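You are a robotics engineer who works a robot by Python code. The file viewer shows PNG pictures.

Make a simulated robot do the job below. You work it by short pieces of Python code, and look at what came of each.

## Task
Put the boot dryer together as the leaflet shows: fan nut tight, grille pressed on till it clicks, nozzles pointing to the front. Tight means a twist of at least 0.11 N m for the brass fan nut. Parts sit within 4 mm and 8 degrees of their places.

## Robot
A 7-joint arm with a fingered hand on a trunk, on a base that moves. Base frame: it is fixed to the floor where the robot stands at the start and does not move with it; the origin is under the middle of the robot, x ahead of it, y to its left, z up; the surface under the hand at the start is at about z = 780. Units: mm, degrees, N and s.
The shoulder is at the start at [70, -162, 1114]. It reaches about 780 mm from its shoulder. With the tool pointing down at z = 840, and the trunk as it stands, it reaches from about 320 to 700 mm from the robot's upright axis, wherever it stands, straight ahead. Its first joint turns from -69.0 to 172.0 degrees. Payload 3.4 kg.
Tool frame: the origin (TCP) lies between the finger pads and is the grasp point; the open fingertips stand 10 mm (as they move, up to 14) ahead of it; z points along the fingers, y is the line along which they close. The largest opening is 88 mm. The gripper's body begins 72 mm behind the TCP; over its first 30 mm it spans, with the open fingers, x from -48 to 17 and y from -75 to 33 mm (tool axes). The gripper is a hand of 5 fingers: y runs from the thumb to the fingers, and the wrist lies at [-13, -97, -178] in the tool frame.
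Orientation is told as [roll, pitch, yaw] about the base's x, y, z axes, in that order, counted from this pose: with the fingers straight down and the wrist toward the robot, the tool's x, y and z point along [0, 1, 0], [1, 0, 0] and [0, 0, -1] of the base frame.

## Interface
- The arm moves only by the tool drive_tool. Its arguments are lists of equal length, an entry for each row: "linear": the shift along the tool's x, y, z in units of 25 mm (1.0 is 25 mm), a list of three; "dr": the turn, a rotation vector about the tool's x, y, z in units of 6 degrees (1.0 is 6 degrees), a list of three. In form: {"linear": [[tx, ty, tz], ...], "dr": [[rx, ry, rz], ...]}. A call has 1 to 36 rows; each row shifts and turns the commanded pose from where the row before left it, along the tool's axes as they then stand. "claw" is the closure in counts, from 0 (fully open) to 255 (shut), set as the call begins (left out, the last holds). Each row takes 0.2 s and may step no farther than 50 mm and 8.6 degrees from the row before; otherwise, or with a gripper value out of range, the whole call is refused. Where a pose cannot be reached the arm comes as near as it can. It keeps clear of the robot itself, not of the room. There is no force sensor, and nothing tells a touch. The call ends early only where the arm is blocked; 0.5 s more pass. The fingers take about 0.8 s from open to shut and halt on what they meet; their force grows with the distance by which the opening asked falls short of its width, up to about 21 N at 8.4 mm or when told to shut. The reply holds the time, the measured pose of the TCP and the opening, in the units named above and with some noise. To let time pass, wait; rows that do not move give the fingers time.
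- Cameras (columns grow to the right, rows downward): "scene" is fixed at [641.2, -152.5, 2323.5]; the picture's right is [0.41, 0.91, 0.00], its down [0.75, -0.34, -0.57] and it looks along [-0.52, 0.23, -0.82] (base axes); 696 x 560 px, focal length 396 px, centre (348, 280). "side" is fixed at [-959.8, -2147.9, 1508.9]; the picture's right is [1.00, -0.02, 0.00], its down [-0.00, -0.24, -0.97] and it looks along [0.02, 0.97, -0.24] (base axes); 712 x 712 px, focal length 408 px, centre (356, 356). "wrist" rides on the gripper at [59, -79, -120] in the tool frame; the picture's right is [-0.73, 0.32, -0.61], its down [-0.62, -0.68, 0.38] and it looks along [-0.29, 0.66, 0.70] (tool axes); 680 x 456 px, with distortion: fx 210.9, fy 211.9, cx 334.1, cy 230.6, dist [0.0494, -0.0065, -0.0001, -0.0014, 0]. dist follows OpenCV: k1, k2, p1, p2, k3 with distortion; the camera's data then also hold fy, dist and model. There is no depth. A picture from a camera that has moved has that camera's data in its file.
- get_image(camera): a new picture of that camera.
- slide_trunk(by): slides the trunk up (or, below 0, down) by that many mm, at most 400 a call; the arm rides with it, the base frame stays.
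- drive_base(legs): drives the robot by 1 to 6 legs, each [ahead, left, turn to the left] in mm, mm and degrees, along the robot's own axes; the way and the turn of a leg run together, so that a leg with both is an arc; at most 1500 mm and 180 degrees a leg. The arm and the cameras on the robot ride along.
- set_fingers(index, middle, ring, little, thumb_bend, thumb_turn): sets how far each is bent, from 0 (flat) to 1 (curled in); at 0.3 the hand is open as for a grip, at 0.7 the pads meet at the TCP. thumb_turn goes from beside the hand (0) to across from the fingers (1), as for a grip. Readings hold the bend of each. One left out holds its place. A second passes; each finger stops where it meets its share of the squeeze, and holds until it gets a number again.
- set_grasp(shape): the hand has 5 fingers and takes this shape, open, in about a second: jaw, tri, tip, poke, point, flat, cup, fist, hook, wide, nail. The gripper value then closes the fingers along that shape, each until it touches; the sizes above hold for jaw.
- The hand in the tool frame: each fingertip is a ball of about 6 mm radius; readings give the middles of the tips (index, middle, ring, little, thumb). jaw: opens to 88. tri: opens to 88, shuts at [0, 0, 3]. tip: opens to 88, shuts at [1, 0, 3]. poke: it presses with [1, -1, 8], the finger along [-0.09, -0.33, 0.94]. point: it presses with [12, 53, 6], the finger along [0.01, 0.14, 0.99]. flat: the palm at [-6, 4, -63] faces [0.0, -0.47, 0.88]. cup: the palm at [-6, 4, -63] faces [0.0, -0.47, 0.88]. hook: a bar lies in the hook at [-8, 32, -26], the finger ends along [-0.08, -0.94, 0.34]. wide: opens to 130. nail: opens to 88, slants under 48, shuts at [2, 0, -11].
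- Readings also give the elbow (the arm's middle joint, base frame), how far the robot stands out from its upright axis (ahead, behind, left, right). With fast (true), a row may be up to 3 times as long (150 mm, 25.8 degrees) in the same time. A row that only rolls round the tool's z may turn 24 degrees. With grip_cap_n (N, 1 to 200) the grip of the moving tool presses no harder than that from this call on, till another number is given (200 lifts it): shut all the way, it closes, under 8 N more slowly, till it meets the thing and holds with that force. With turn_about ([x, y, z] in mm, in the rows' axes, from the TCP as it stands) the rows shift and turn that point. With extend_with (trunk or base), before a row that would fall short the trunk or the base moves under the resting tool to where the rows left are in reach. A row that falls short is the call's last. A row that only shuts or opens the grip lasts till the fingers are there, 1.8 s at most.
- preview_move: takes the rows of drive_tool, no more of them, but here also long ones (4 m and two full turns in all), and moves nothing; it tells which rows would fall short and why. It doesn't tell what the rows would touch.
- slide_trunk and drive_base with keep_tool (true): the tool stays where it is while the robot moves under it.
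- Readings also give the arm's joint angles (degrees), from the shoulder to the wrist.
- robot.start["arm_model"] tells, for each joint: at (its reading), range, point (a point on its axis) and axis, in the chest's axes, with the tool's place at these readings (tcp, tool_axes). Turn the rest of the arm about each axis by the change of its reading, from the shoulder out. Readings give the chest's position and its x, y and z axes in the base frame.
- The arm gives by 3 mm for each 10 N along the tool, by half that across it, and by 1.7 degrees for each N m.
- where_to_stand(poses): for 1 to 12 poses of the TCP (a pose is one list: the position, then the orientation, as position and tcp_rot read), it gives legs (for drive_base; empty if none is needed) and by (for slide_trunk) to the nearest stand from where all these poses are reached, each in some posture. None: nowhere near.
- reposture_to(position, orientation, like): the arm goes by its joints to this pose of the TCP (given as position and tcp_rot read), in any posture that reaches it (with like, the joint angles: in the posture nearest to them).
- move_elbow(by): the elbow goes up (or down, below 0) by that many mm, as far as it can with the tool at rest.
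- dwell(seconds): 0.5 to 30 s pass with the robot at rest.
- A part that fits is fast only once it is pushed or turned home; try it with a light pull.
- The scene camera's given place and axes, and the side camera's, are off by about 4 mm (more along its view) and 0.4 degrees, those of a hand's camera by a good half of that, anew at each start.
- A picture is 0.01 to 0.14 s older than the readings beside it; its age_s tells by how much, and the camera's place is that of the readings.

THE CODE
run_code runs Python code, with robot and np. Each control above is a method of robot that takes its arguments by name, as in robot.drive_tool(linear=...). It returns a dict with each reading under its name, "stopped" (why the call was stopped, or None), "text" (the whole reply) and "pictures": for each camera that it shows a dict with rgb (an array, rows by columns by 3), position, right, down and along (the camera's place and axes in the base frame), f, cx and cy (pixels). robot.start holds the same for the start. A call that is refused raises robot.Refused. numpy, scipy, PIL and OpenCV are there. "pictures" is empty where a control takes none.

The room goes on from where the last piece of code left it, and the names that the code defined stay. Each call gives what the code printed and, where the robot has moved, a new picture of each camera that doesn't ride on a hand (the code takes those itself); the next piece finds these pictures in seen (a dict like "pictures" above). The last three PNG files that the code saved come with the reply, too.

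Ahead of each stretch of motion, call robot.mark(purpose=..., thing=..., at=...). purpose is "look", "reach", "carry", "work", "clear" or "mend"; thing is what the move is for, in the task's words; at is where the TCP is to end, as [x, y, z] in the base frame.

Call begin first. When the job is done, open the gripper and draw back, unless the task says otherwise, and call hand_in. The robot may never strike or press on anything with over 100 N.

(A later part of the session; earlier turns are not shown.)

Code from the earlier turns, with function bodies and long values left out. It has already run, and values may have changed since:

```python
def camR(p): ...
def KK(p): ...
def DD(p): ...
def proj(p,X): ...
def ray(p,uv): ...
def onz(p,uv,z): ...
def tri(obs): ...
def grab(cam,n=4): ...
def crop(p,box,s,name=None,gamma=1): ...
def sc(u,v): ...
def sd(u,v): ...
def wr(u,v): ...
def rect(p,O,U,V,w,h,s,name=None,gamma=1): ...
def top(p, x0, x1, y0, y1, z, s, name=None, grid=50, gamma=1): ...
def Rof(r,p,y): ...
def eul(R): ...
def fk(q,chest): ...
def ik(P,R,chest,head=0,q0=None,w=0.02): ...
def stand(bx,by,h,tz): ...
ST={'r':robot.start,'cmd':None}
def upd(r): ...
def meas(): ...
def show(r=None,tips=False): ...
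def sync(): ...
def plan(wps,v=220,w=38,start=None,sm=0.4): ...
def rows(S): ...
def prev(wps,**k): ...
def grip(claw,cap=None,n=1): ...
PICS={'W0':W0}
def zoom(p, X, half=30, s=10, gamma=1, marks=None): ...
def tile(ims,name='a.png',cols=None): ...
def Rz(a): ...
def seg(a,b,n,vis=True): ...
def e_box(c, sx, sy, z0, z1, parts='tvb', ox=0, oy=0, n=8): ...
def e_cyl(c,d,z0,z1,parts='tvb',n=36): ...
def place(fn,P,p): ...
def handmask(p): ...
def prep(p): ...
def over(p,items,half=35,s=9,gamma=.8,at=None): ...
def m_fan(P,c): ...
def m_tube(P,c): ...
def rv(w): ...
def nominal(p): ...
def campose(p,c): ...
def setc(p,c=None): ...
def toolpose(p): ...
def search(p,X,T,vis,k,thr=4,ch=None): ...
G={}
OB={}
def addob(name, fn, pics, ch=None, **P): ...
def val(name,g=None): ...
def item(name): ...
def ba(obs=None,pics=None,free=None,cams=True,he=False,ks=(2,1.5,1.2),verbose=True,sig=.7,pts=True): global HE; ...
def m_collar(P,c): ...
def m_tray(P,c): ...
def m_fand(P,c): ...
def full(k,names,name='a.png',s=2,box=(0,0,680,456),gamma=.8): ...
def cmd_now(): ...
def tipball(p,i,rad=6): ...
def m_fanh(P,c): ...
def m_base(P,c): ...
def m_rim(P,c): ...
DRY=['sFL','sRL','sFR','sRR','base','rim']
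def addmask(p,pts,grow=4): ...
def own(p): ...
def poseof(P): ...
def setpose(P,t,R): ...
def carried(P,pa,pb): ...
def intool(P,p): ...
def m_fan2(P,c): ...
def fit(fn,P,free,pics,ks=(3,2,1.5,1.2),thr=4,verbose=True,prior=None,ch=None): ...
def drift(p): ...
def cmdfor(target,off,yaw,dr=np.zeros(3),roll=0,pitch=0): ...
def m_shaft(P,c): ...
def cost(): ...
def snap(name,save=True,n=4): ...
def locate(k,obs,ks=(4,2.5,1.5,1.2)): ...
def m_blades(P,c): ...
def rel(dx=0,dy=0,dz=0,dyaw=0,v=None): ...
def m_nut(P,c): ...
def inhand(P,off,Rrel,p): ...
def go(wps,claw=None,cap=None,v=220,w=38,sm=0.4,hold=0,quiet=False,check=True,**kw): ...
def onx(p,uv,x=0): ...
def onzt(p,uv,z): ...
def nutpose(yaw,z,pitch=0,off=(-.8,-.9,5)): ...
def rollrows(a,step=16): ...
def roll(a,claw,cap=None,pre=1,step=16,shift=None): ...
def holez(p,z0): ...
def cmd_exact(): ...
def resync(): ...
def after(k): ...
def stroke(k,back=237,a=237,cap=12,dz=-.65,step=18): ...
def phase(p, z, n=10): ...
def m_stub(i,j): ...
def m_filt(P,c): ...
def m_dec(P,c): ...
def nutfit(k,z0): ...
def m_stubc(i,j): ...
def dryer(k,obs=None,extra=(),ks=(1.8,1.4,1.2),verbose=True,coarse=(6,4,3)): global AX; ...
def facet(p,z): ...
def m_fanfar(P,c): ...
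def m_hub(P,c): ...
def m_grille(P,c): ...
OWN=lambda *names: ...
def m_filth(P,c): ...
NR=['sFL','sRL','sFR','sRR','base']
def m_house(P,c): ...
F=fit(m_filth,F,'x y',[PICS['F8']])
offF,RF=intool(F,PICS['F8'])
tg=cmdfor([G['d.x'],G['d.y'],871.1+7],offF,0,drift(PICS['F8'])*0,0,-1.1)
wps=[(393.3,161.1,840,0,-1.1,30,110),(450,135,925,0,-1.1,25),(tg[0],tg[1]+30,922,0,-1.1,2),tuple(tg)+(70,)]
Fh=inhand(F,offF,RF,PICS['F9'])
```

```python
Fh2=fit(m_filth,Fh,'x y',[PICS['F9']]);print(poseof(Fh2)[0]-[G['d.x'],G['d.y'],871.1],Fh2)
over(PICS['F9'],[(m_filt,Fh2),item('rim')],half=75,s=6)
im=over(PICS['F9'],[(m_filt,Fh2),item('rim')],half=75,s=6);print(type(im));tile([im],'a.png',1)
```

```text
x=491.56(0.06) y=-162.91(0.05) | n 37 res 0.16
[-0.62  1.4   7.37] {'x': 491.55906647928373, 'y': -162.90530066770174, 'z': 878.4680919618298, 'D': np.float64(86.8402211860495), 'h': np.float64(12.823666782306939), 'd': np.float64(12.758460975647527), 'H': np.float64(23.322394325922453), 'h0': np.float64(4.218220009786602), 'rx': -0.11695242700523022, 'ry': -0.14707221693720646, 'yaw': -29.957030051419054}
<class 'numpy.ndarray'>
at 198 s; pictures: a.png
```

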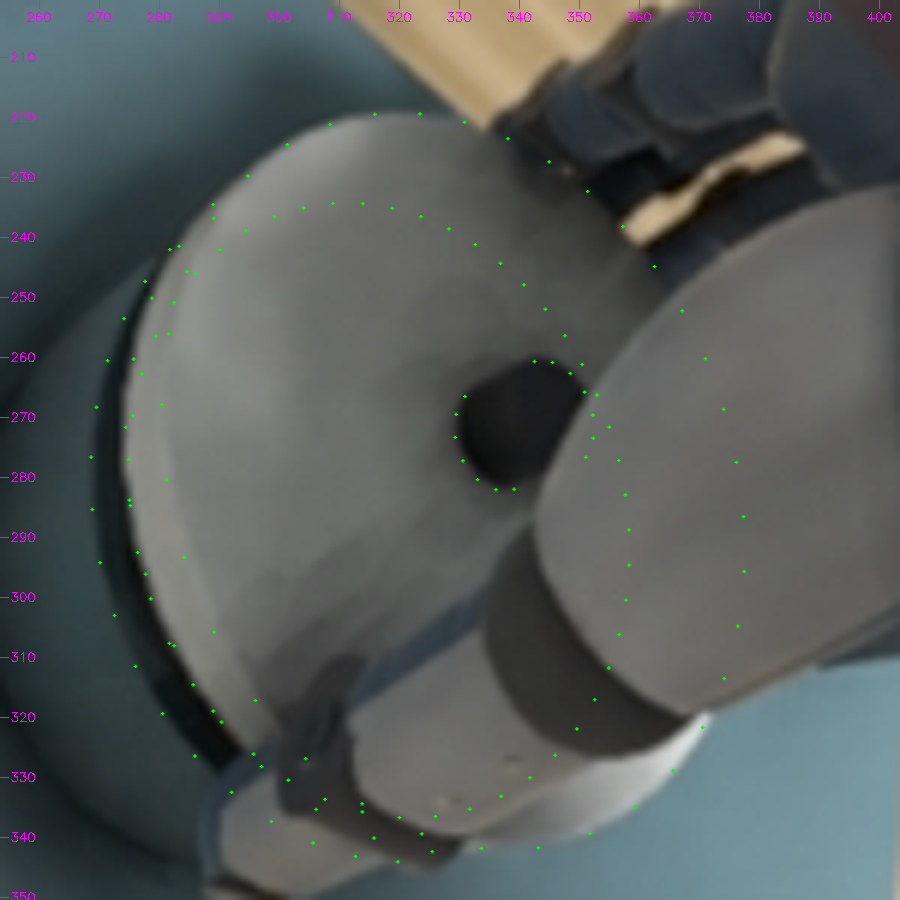

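```python
offF,RF=intool(Fh2,PICS['F9'])
go([rel(0.7,-1.6,-4),rel(0.7,-1.6,-11.6)],v=25);show(tips=True)
snap('F10',False);dryer('F10',NR)
Fh=inhand(F,offF,RF,PICS['F10']);print(poseof(Fh)[0]-[G['d.x'],G['d.y'],871.1])
Fh2=fit(m_filth,Fh,'x y z',[PICS['F10']]);print(poseof(Fh2)[0]-[G['d.x'],G['d.y'],871.1])
tile([over(PICS['F10'],[(m_filt,Fh)],half=75,s=6)],'a.png',1)
```

```text
t 199.4 pos [492.8, -159.3, 880.1] rot [0.2, -1.3, -0.1] open 80.5 stop None q [73.1, 72.3, -102.9, 113.6, 33.3, -44.3, 69.1] chest [23.5, 124.3, 1211.9]
  cmd [ 491.78 -160.56  877.68    0.     -1.1     0.  ] meas-cmd [ 1.02  1.26  2.42  0.2  -0.2  -0.1 ]
t 199.4 pos [492.8, -159.3, 880.1] rot [0.2, -1.3, -0.1] open 80.5 stop None q [73.1, 72.3, -102.9, 113.6, 33.3, -44.3, 69.1] chest [23.5, 124.3, 1211.9]
  cmd [ 491.78 -160.56  877.68    0.     -1.1     0.  ] meas-cmd [ 1.02  1.26  2.42  0.2  -0.2  -0.1 ]
  tips [[4.3, 47.0, 2.8], [-9.0, 47.9, 3.2], [-22.8, 44.1, 0.5], [-35.6, 42.8, -14.6], [0.3, -47.5, 2.0]] bend [0.32, 0.32, 0.36, 0.39, 0.34, 0.98]
d.x=492.34(0.70) d.y=-164.13(0.70) d.yaw=0.00(0.06)
F10 c-HE [ 0.    0.01 -0.56 -0.02 -0.01 -0.  ] sd [0.7  0.7  0.09]
res sFL/F10:68:0.43 sRL/F10:67:0.19 sFR/F10:66:0.18 sRR/F10:6:0.29 base/F10:23:0.76
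tool [ 491.89 -159.68  880.48] [ 0.17 -1.34 -0.15] drift [ 0.11  0.87  2.81  0.17 -0.24 -0.15]
[ 0.1  -1.08 -1.81]
x=492.39(0.25) y=-165.41(0.15) z=868.90(0.46) | n 40 res 0.32
[ 0.05 -1.28 -2.2 ]
at 199 s; pictures: scene, side, a.png
```

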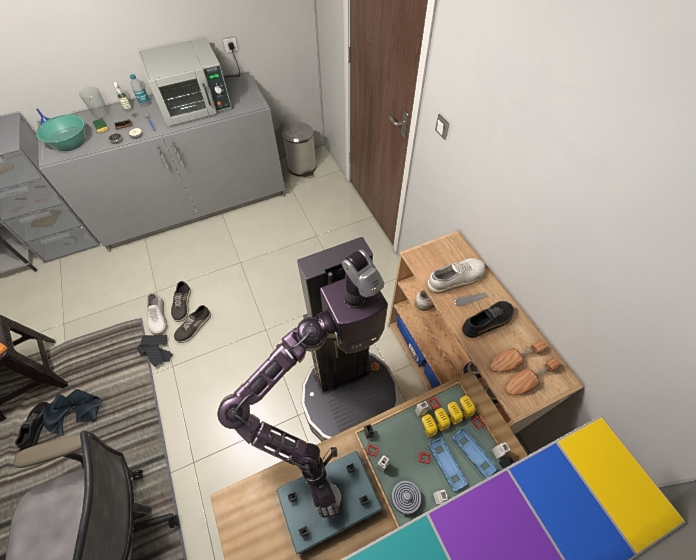

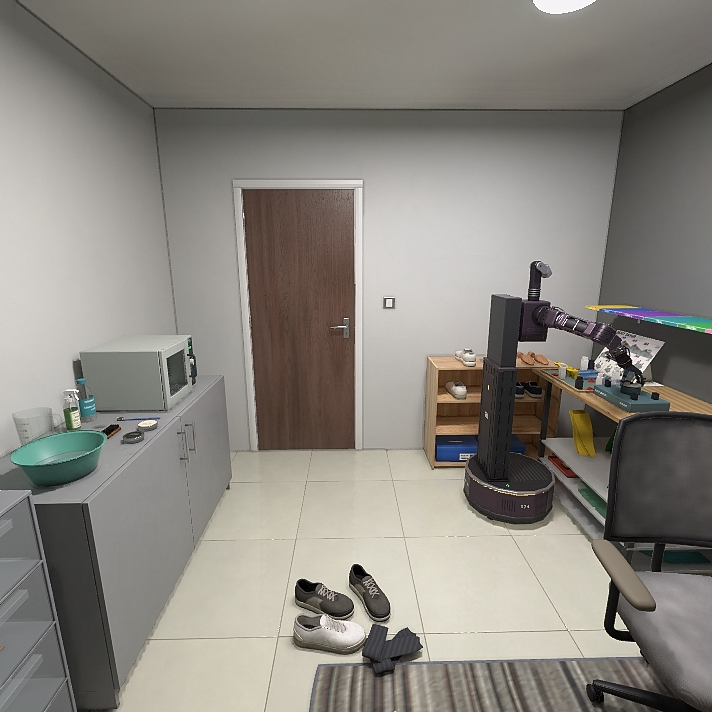

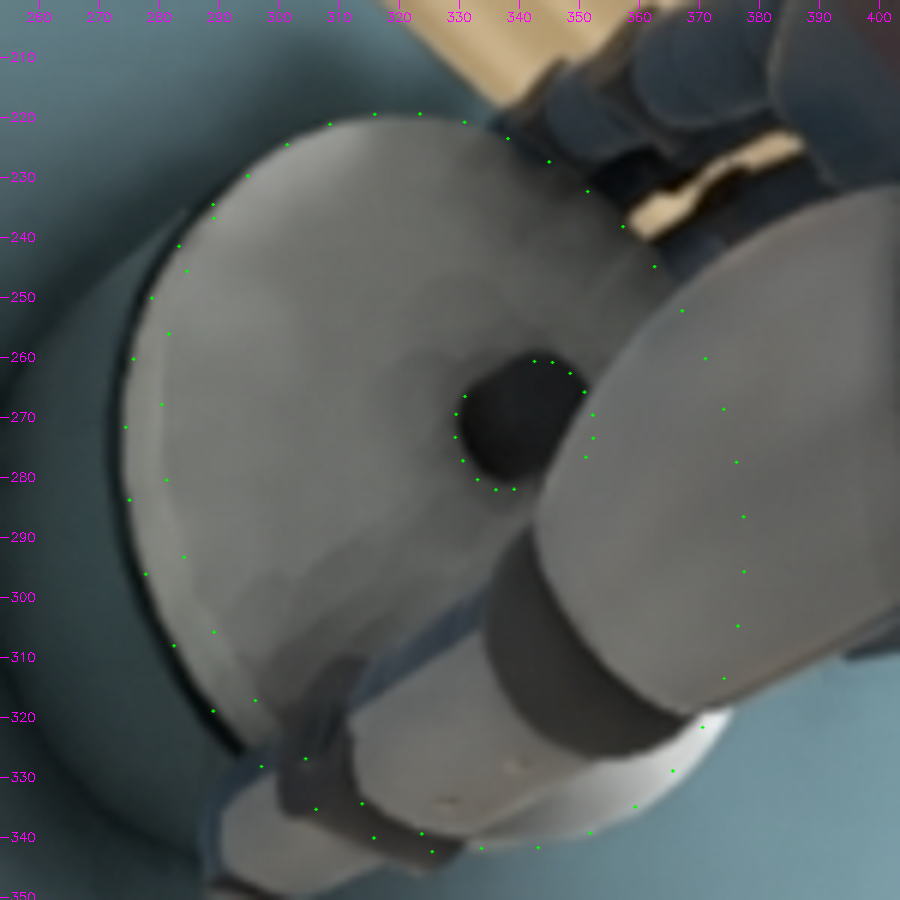

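```python
def m_filk(P,c): return e_cyl(c,P['D'],0,P['h'],'T',72)+e_cyl(c,P['D'],P['h0'],P['h'],'b',72)+e_cyl(c,P['d'],P['h'],P['H'],'Tb',24)
for k in ['F9','F10']:
    Fh=inhand(F,offF,RF,PICS[k]);t,R=poseof(Fh);Fh=setpose(Fh,t,R@Rof(0,0,30)@Rof(0,0,0).T)
    Q=fit(m_filk,Fh,'x y z rx ry',[PICS[k]],prior=dict(x=.3,y=.3,z=.3));print(k,poseof(Q)[0]-[G['d.x'],G['d.y'],871.1],Q['yaw'])
a=crop(PICS['F9'],(255,205,400,355),5,gamma=.7);b=crop(PICS['F10'],(255,205,400,355),5,gamma=.7)
tile([np.array(a),np.array(b)],'a.png',2)
```

```text
x=491.81(0.15) y=-163.12(0.12) z=878.61(0.14) rx=-1.31(0.38) ry=-0.24(0.35) | n 57 res 0.15
F9 [-0.53  1.    7.51] 0.042969948580932095
x=492.62(0.13) y=-166.03(0.11) z=870.41(0.14) rx=-5.06(0.37) ry=-0.20(0.30) | n 57 res 0.17
F10 [ 0.29 -1.9  -0.69] 0.051080140657838814
at 199 s; pictures: a.png
```

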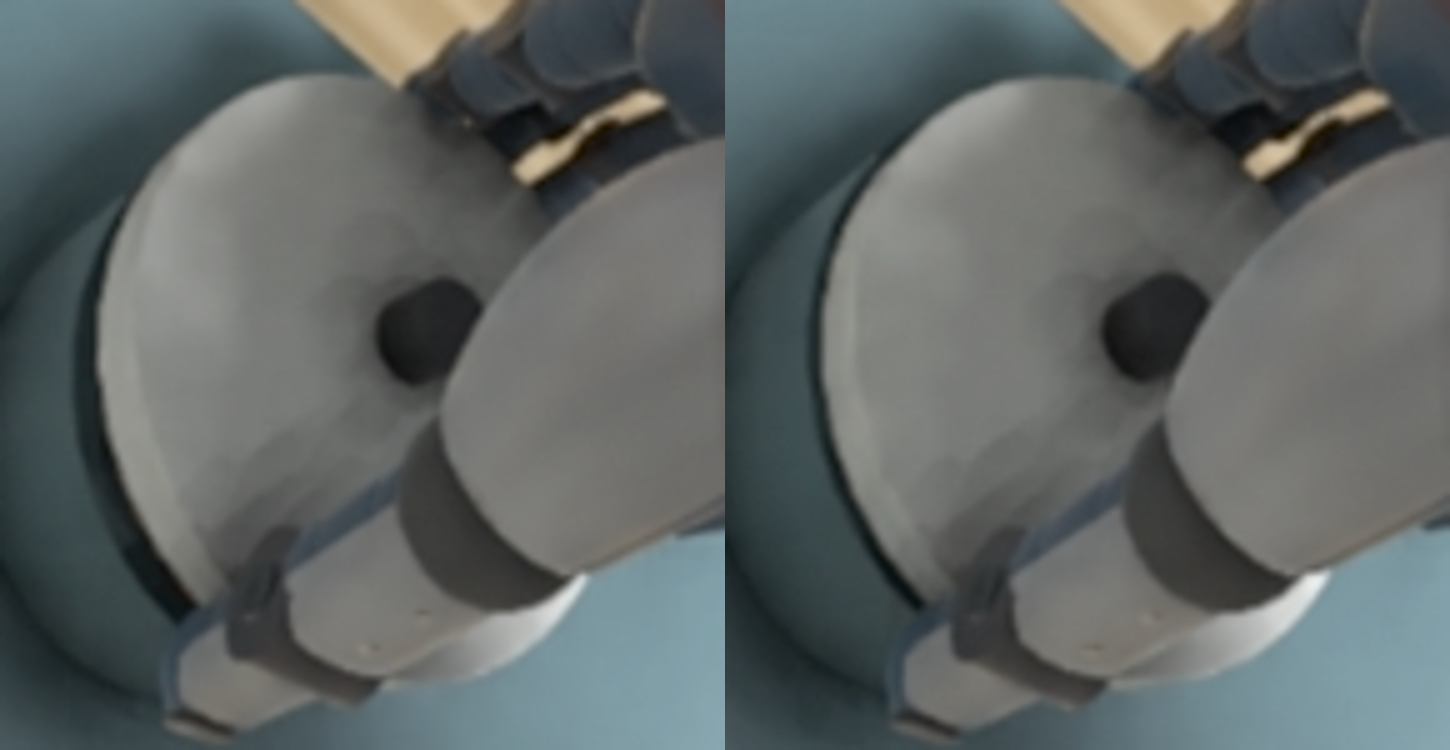

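```python
go([rel(-0.2,2.0,0)],v=20,hold=1)
robot.mark(purpose='clear',thing='filter',at=list(ST['cmd'][:3]))
grip(45,n=2)
snap('F11',False);dryer('F11',NR)
F0={**F,'x':G['d.x'],'y':G['d.y'],'z':866.9,'rx':0,'ry':0,'yaw':0}
Q=fit(m_filk,F0,'x y z rx ry',[PICS['F11']],prior=dict(x=.3,y=.3,z=.3));print(poseof(Q)[0]-[G['d.x'],G['d.y'],871.1])
tile([over(PICS['F11'],[(m_filt,F0)],half=75,s=6)],'a.png',1)
```

```text
t 200.5 pos [491.6, -160.0, 878.6] rot [0.0, -1.3, -0.1] open 80.6 stop None q [72.9, 72.1, -102.7, 113.8, 32.7, -44.7, 69.7] chest [23.5, 123.8, 1211.8]
  cmd [ 491.58 -158.56  877.68    0.     -1.1     0.  ] meas-cmd [ 0.02 -1.44  0.92  0.   -0.2  -0.1 ]
t 202.3 pos [491.1, -159.1, 877.7] rot [0.4, -1.0, -0.2] open 106.8 stop None q [72.7, 72.0, -102.9, 113.6, 32.9, -44.6, 69.7] chest [25.0, 125.7, 1211.2]
  cmd [ 491.58 -158.56  877.68    0.     -1.1     0.  ] meas-cmd [-0.48 -0.54  0.02  0.4   0.1  -0.2 ]
  tips [[5.2, 59.6, -2.6], [-9.8, 59.9, -1.8], [-23.6, 59.7, -6.0], [-35.9, 56.0, -21.7], [0.5, -60.6, -3.9]] bend [0.24, 0.24, 0.22, 0.16, 0.0, 1.0]
d.x=492.35(0.70) d.y=-164.97(0.70) d.yaw=-0.05(0.07)
F11 c-HE [ 0.    0.01 -0.48 -0.03 -0.01 -0.  ] sd [0.7  0.7  0.09]
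res sFL/F11:69:0.51 sRL/F11:70:0.15 sFR/F11:68:0.22 sRR/F11:5:0.33 base/F11:25:0.66
tool [ 491.42 -159.01  877.56] [ 0.22 -1.07 -0.26] drift [-0.17 -0.45 -0.11  0.22  0.03 -0.26]
x=492.15(0.09) y=-166.24(0.06) z=870.30(0.12) rx=-4.18(0.23) ry=-1.25(0.14) | n 56 res 0.10
[-0.2  -1.28 -0.8 ]
at 202 s; pictures: scene, side, a.png
```

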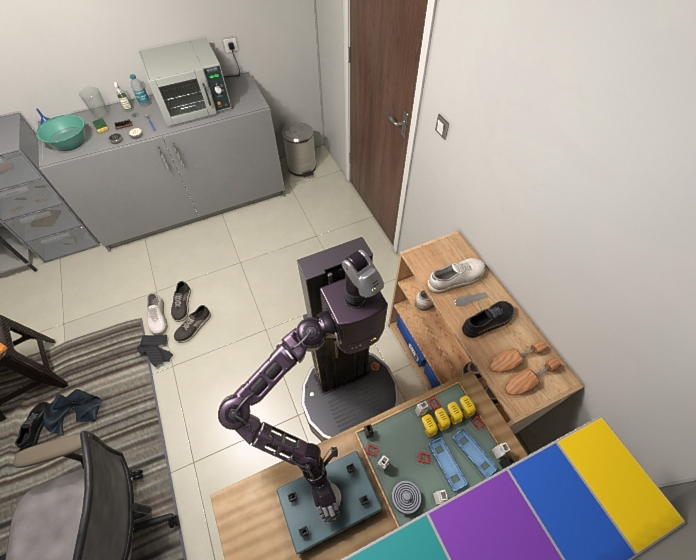

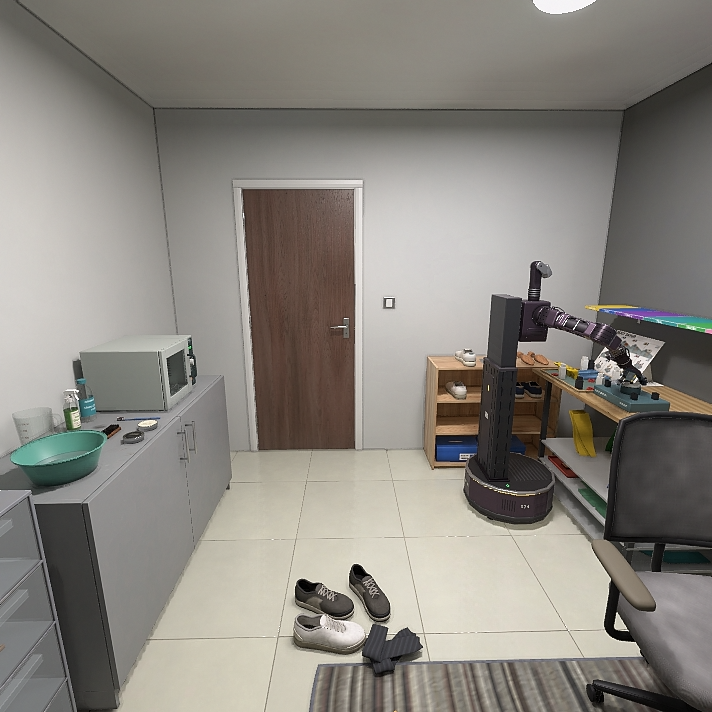

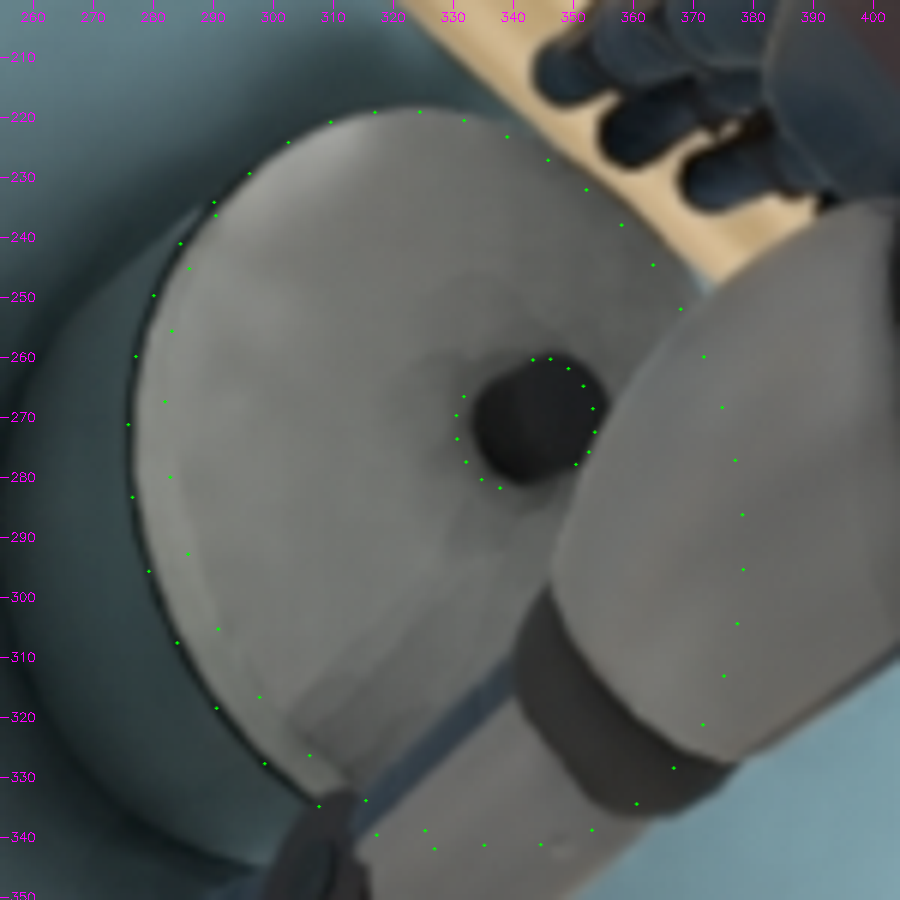

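```python
robot.mark(purpose='mend',thing='filter',at=[491.6,-156,879])
go([rel(0,0,1.2)],claw=255,cap=8,v=10,hold=8,quiet=True)
go([rel(0.2,2.6,0.3)],v=10,hold=1);show(tips=True)
snap('F12',False);dryer('F12',NR)
F0={**Q,'x':G['d.x'],'y':G['d.y']}
Q=fit(m_filk,F0,'x y z rx ry',[PICS['F12']],prior=dict(x=.3,y=.3,z=.3));print(poseof(Q)[0]-[G['d.x'],G['d.y'],871.1])
tile([over(PICS['F12'],[(m_filt,Q)],half=75,s=6)],'a.png',1)
```

```text
t 207.9 pos [490.3, -157.1, 879.0] rot [0.3, -1.0, -0.3] open 80.2 stop None q [72.8, 71.8, -102.6, 114.1, 33.0, -45.2, 69.9] chest [25.0, 125.3, 1211.2]
  cmd [ 491.78 -155.96  879.18    0.     -1.1     0.  ] meas-cmd [-1.48 -1.14 -0.18  0.3   0.1  -0.3 ]
t 207.9 pos [490.3, -157.1, 879.0] rot [0.3, -1.0, -0.3] open 80.2 stop None q [72.8, 71.8, -102.6, 114.1, 33.0, -45.2, 69.9] chest [25.0, 125.3, 1211.2]
  cmd [ 491.78 -155.96  879.18    0.     -1.1     0.  ] meas-cmd [-1.48 -1.14 -0.18  0.3   0.1  -0.3 ]
  tips [[5.3, 47.8, 3.3], [-8.9, 48.4, 2.6], [-23.0, 45.0, -0.4], [-35.8, 42.6, -13.9], [-1.1, -46.1, 1.9]] bend [0.32, 0.32, 0.35, 0.37, 0.34, 0.98]
d.x=492.16(0.70) d.y=-165.31(0.70) d.yaw=-0.09(0.07)
F12 c-HE [-0.   -0.    0.15 -0.03  0.    0.  ] sd [0.7  0.7  0.09]
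res sFL/F12:69:0.51 sRL/F12:67:0.13 sFR/F12:66:0.22 sRR/F12:5:0.22 base/F12:23:0.52
tool [ 491.14 -157.55  879.13] [ 0.17 -1.06 -0.35] drift [-0.64 -1.59 -0.05  0.17  0.04 -0.35]
x=492.41(0.20) y=-164.25(0.16) z=867.73(0.17) rx=-0.49(0.46) ry=0.02(0.44) | n 55 res 0.18
[ 0.25  1.07 -3.37]
at 208 s; pictures: scene, side, a.png
```

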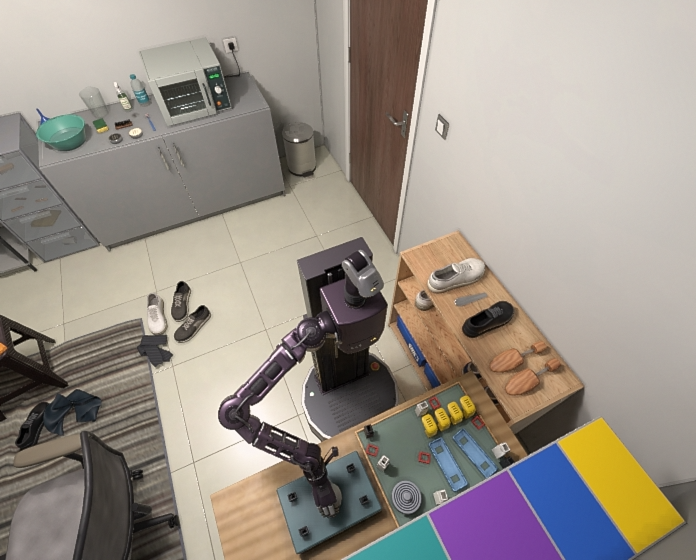

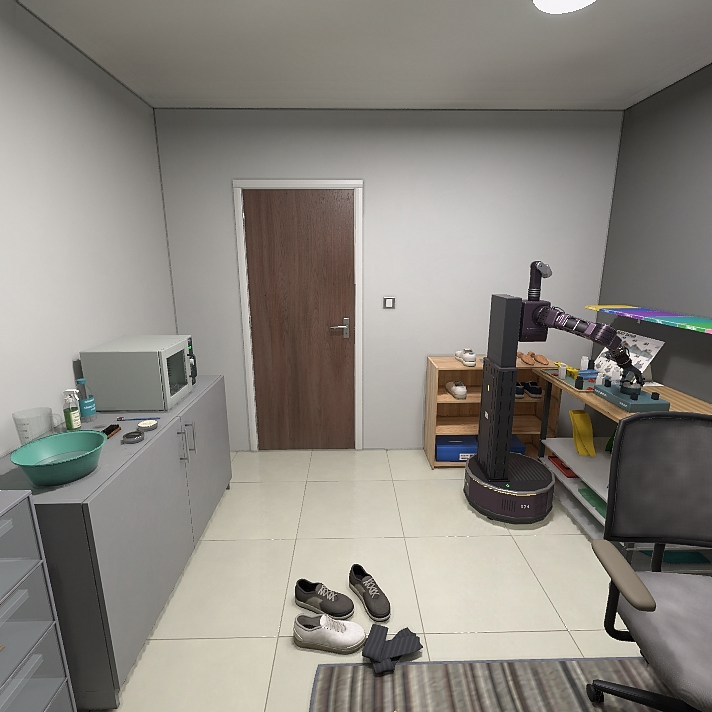

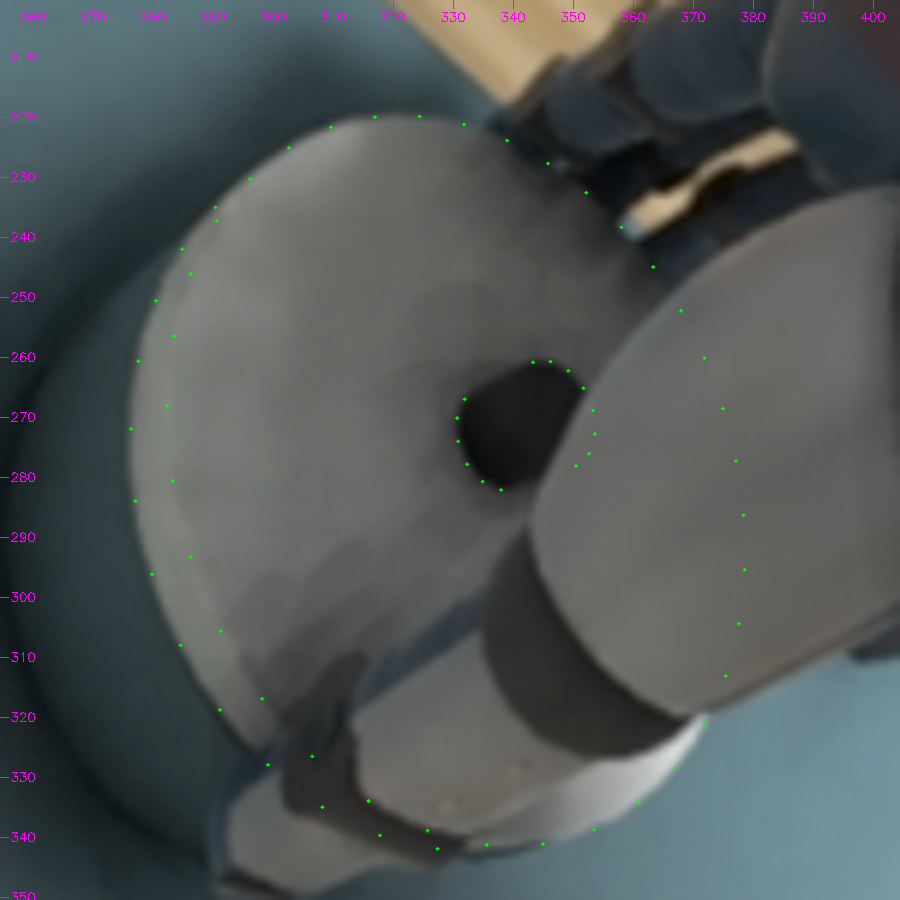

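```python
robot.mark(purpose='clear',thing='filter',at=[500,-140,930])
grip(45,n=1)
go([(491.8,-156,905,0,-1.1,0,120),(505,-125,935,0,0,0)])
snap('F13',False);dryer('F13',NR)
Q=fit(m_filk,Q,'x y z rx ry',[PICS['F13']],prior=dict(x=.3,y=.3,z=.3));print(poseof(Q)[0]-[G['d.x'],G['d.y'],871.1])
tile([over(PICS['F13'],[(m_filt,Q)],half=60,s=7)],'a.png',1)
print(val('gr'))
full('F13',['gr'],'b.png')
```

```text
t 213.1 pos [492.0, -157.0, 879.2] rot [0.4, -1.0, -0.2] open 102.0 stop None q [72.8, 71.8, -102.6, 114.1, 33.0, -45.2, 69.9] chest [25.0, 125.7, 1211.2]
  cmd [ 491.78 -155.96  879.18    0.     -1.1     0.  ] meas-cmd [ 0.22 -1.04  0.02  0.4   0.1  -0.2 ]
  tips [[4.4, 59.5, -1.8], [-9.1, 58.9, -1.7], [-22.9, 60.6, -5.0], [-36.6, 55.8, -22.1], [0.0, -59.9, -4.3]] bend [0.21, 0.24, 0.22, 0.17, 0.0, 1.0]
t 214.5 pos [504.8, -126.2, 935.9] rot [0.1, -0.2, -0.2] open 102.1 stop None q [79.7, 69.4, -98.6, 118.7, 42.8, -55.8, 66.1] chest [25.1, 125.8, 1211.2]
  cmd [ 505. -125.  935.    0.    0.    0.] meas-cmd [-0.2 -1.2  0.9  0.1 -0.2 -0.2]
d.x=492.12(0.70) d.y=-165.48(0.70) d.yaw=0.01(0.07)
F13 c-HE [ 0.   -0.    0.2  -0.01  0.01  0.  ] sd [0.7  0.7  0.17]
res sFL/F13:64:0.58 sRL/F13:55:0.36 sFR/F13:59:0.31 sRR/F13:42:0.65 base/F13:26:0.60
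tool [ 504.07 -126.29  936.  ] [ 0.06 -0.33 -0.28] drift [-0.93 -1.29  1.    0.06 -0.33 -0.28]
x=492.45(0.08) y=-164.45(0.12) z=867.03(0.17) rx=-0.21(0.26) ry=0.00(0.22) | n 68 res 0.12
[ 0.32  1.03 -4.07]
{'x': np.float64(592.7952609302565), 'y': np.float64(75.68606658810468), 'z': 787.52, 'D': np.float64(96.84977771559916), 'h': np.float64(32.266072659202365), 'd': np.float64(23.550660939703846), 'H': np.float64(48.38527769715266)}
at 215 s; pictures: scene, side, a.png, b.png
```

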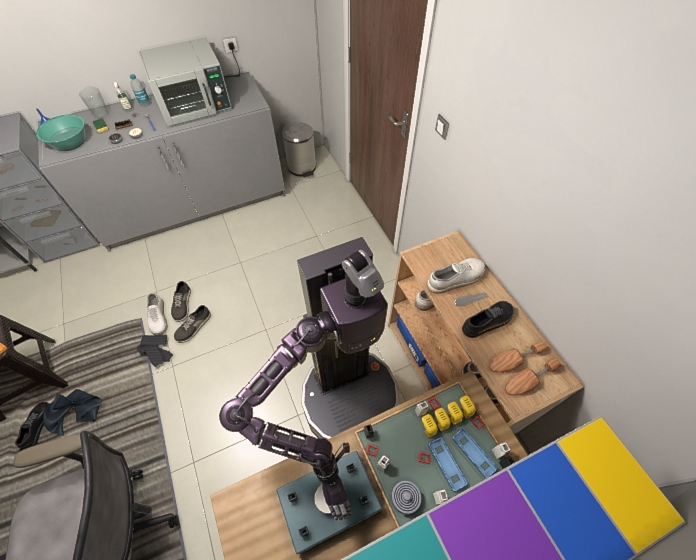

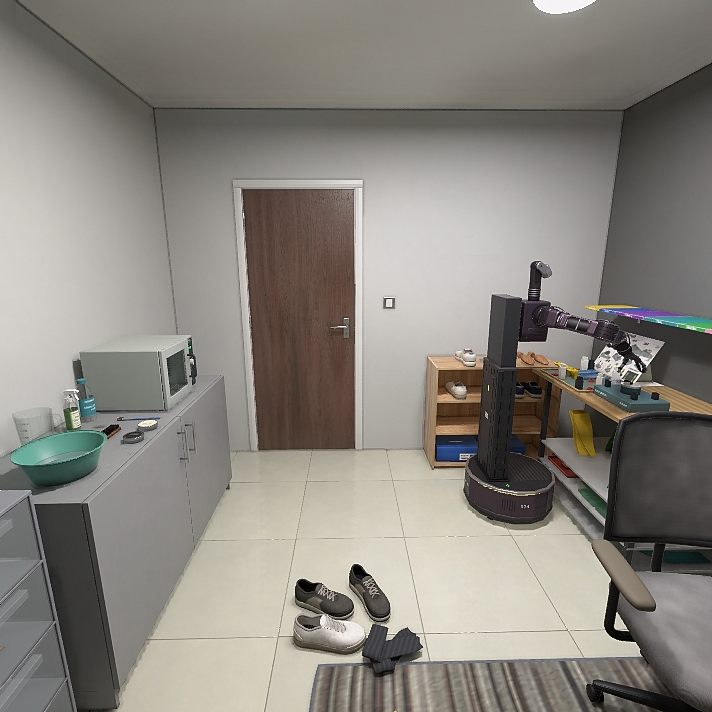

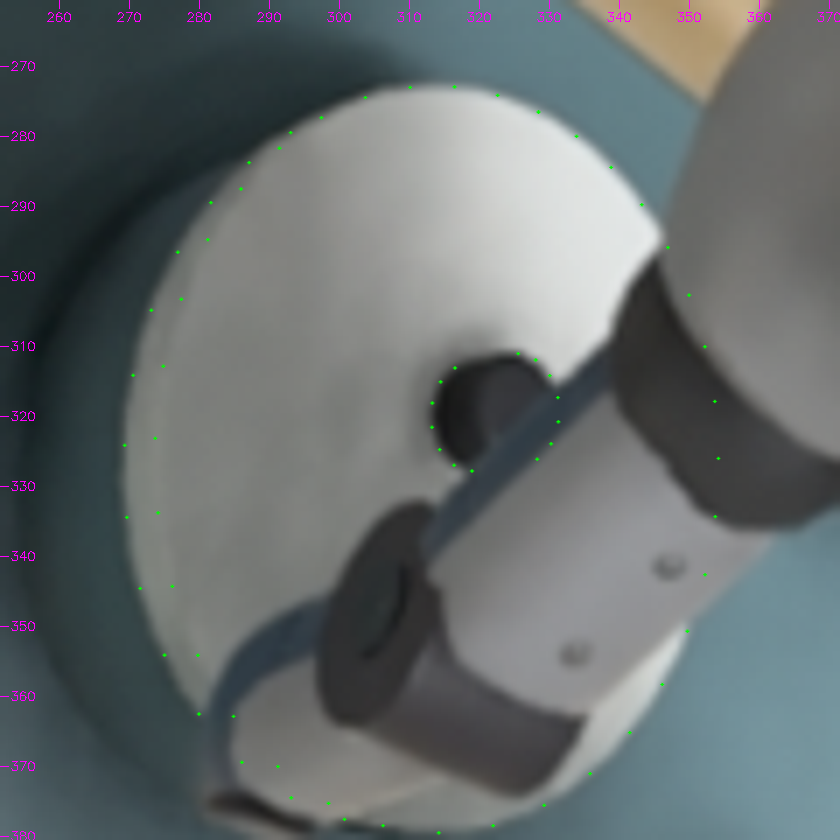

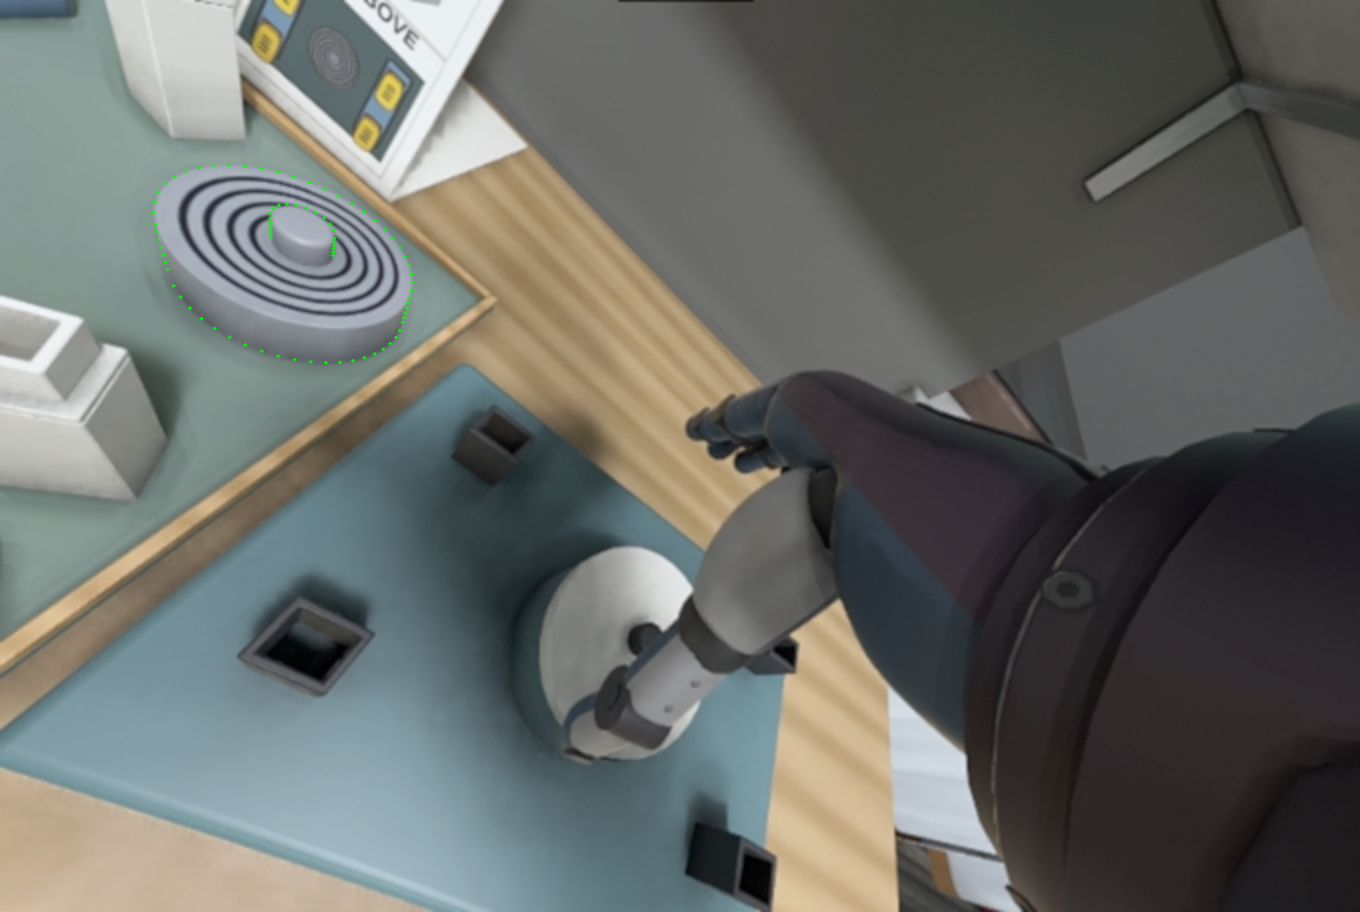

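```python
FILT=dict(Q)
robot.mark(purpose='reach',thing='grille',at=[593.5,76.5,831])
upd(robot.set_grasp(shape='tri'))
go([(585,50,920,0,0,0),(593.5,76.5,852,0,0,0,120)],claw=135,cap=12);show(tips=True)
snap('G1');locate('G1',['gr','t1'])
full('G1',['gr','t1'],'a.png')
```

```text
t 218.1 pos [592.4, 76.3, 851.2] rot [0.1, 0.1, -0.1] open 41.1 stop None q [70.8, 26.6, -97.9, 87.6, 34.7, -61.7, 80.1] chest [25.5, 125.1, 1211.7]
  cmd [593.5  76.5 852.    0.    0.    0. ] meas-cmd [-1.1 -0.2 -0.8  0.1  0.1 -0.1]
t 218.1 pos [592.4, 76.3, 851.2] rot [0.1, 0.1, -0.1] open 41.1 stop None q [70.8, 26.6, -97.9, 87.6, 34.7, -61.7, 80.1] chest [25.5, 125.1, 1211.7]
  cmd [593.5  76.5 852.    0.    0.    0. ] meas-cmd [-1.1 -0.2 -0.8  0.1  0.1 -0.1]
  tips [[7.1, 26.9, 2.6], [-8.1, 25.9, 3.5], [-20.2, -6.0, -46.0], [-30.7, -6.9, -52.7], [-0.2, -27.0, 2.3]] bend [0.51, 0.52, 0.95, 0.96, 0.51, 1.0]

G1 c-HE [ 0.03  0.06 -0.07 -0.    0.02  0.03] sd [0.12 0.13 0.25]
res gr/G1:63:0.35 t1/G1:22:0.23
tool [593.26  76.06 852.41] [ 0.09  0.03 -0.16] drift [-0.24 -0.44  0.41  0.09  0.03 -0.16]
at 218 s; pictures: scene, side, w.png, a.png
```

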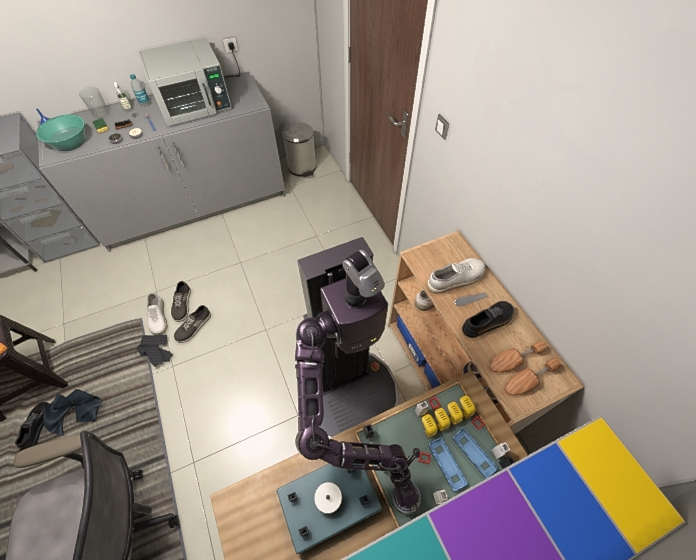

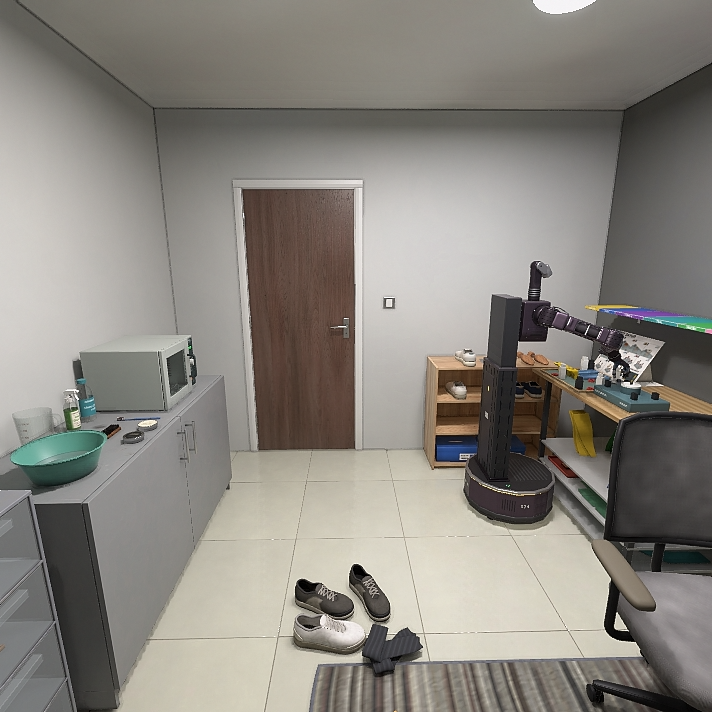

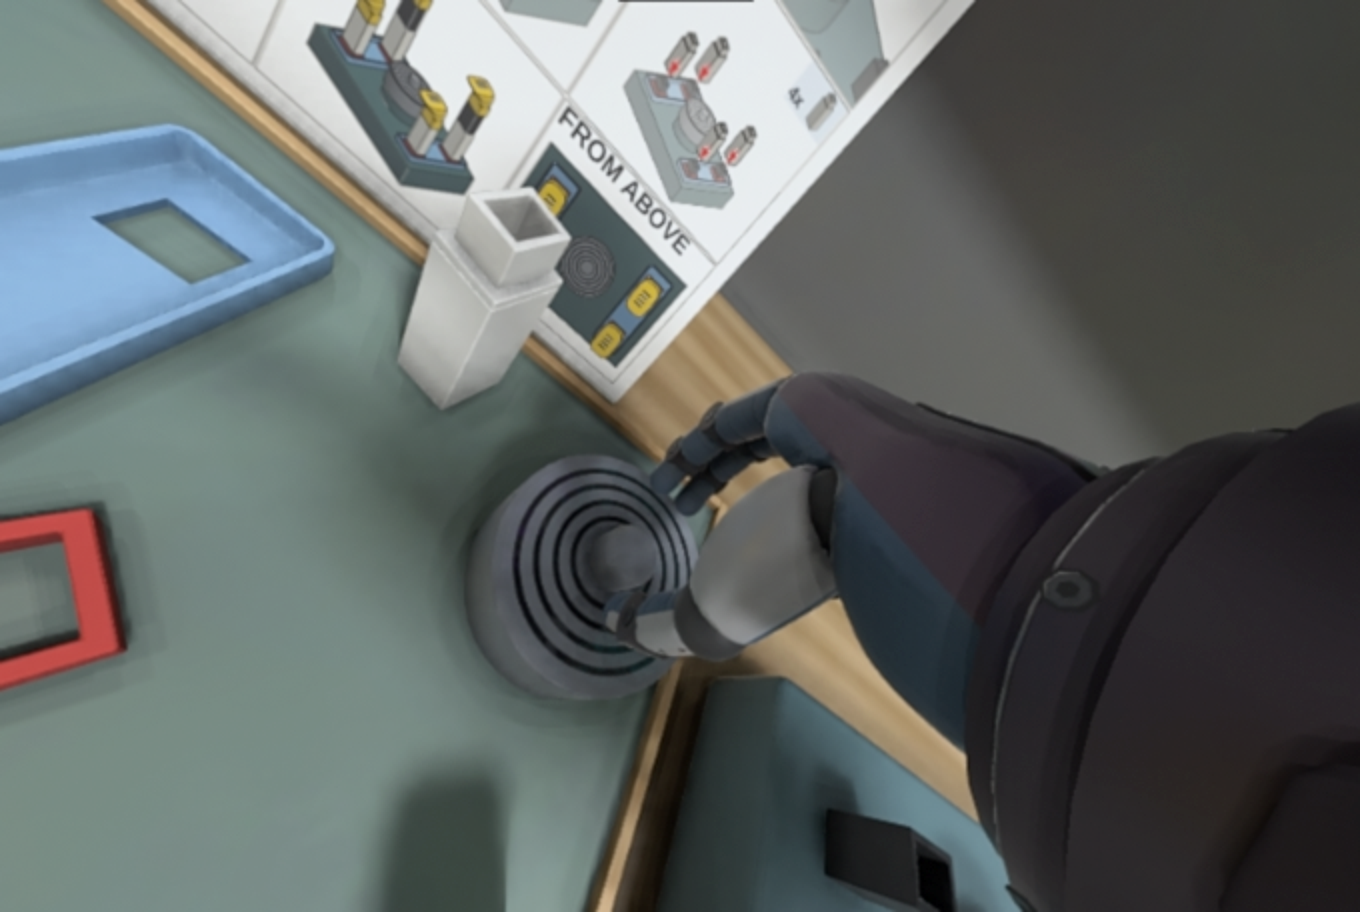

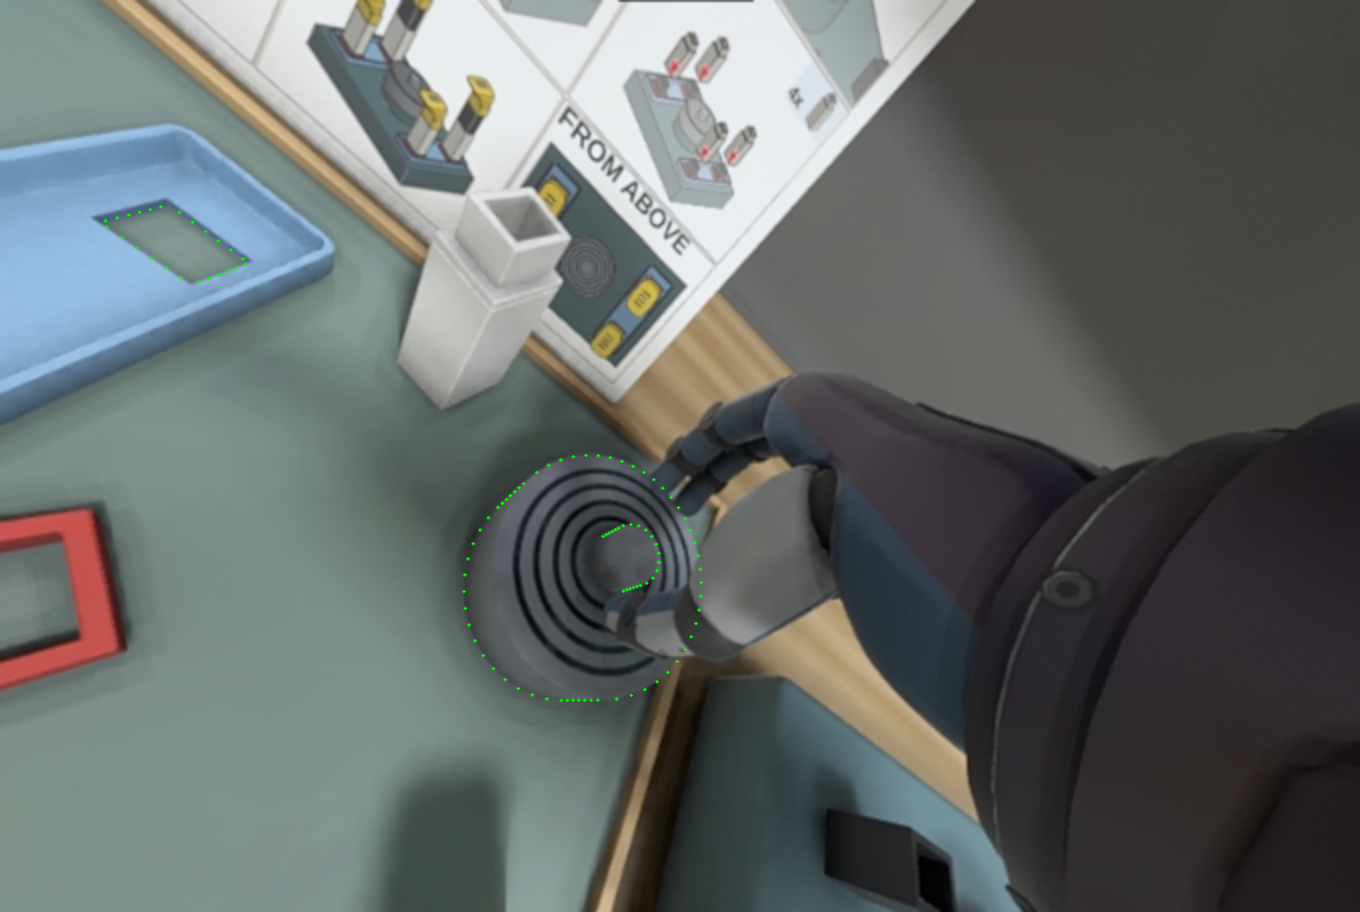

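```python
go([(593.2,76.3,830.6,0,0,0)],v=50)
grip(255,12,n=2)
snap('G2',False);locate('G2',['t1','cB'])
GR=fit(m_grille,val('gr'),'x y',[PICS['G2']])
offG,RG=intool(GR,PICS['G2']);print(offG)
full('G2',[(m_grille,GR),'t1'],'a.png')
```

```text
t 219.3 pos [594.2, 76.4, 831.5] rot [0.1, 0.1, -0.1] open 41.1 stop None q [68.9, 25.4, -99.2, 84.4, 32.8, -58.9, 81.1] chest [24.6, 125.6, 1214.3]
  cmd [593.2  76.3 830.6   0.    0.    0. ] meas-cmd [ 1.   0.1  0.9  0.1  0.1 -0.1]
t 221.0 pos [594.0, 76.4, 831.6] rot [0.1, 0.0, -0.1] open 17.6 stop None q [68.9, 25.4, -99.2, 84.4, 32.7, -58.9, 81.1] chest [24.5, 125.5, 1214.3]
  cmd [593.2  76.3 830.6   0.    0.    0. ] meas-cmd [ 0.8  0.1  1.   0.1  0.  -0.1]
  tips [[8.0, 14.1, 3.7], [-7.3, 14.0, 2.9], [-19.9, -6.0, -49.0], [-30.5, -7.2, -53.9], [0.1, -14.2, 2.0]] bend [0.62, 0.63, 0.97, 0.98, 0.62, 1.0]

G2 c-HE [-0.22  0.03 -0.12  0.    0.01  0.01] sd [0.17 0.15 0.32]
res t1/G2:23:0.84 cB/G2:18:0.44
tool [593.99  76.23 831.98] [ 0.12 -0.02 -0.19] drift [ 0.79 -0.07  1.38  0.12 -0.02 -0.19]
x=594.75(0.15) y=76.70(0.14) | n 48 res 0.31
[ 0.38  0.74 44.47]
at 221 s; pictures: scene, side, a.png
```

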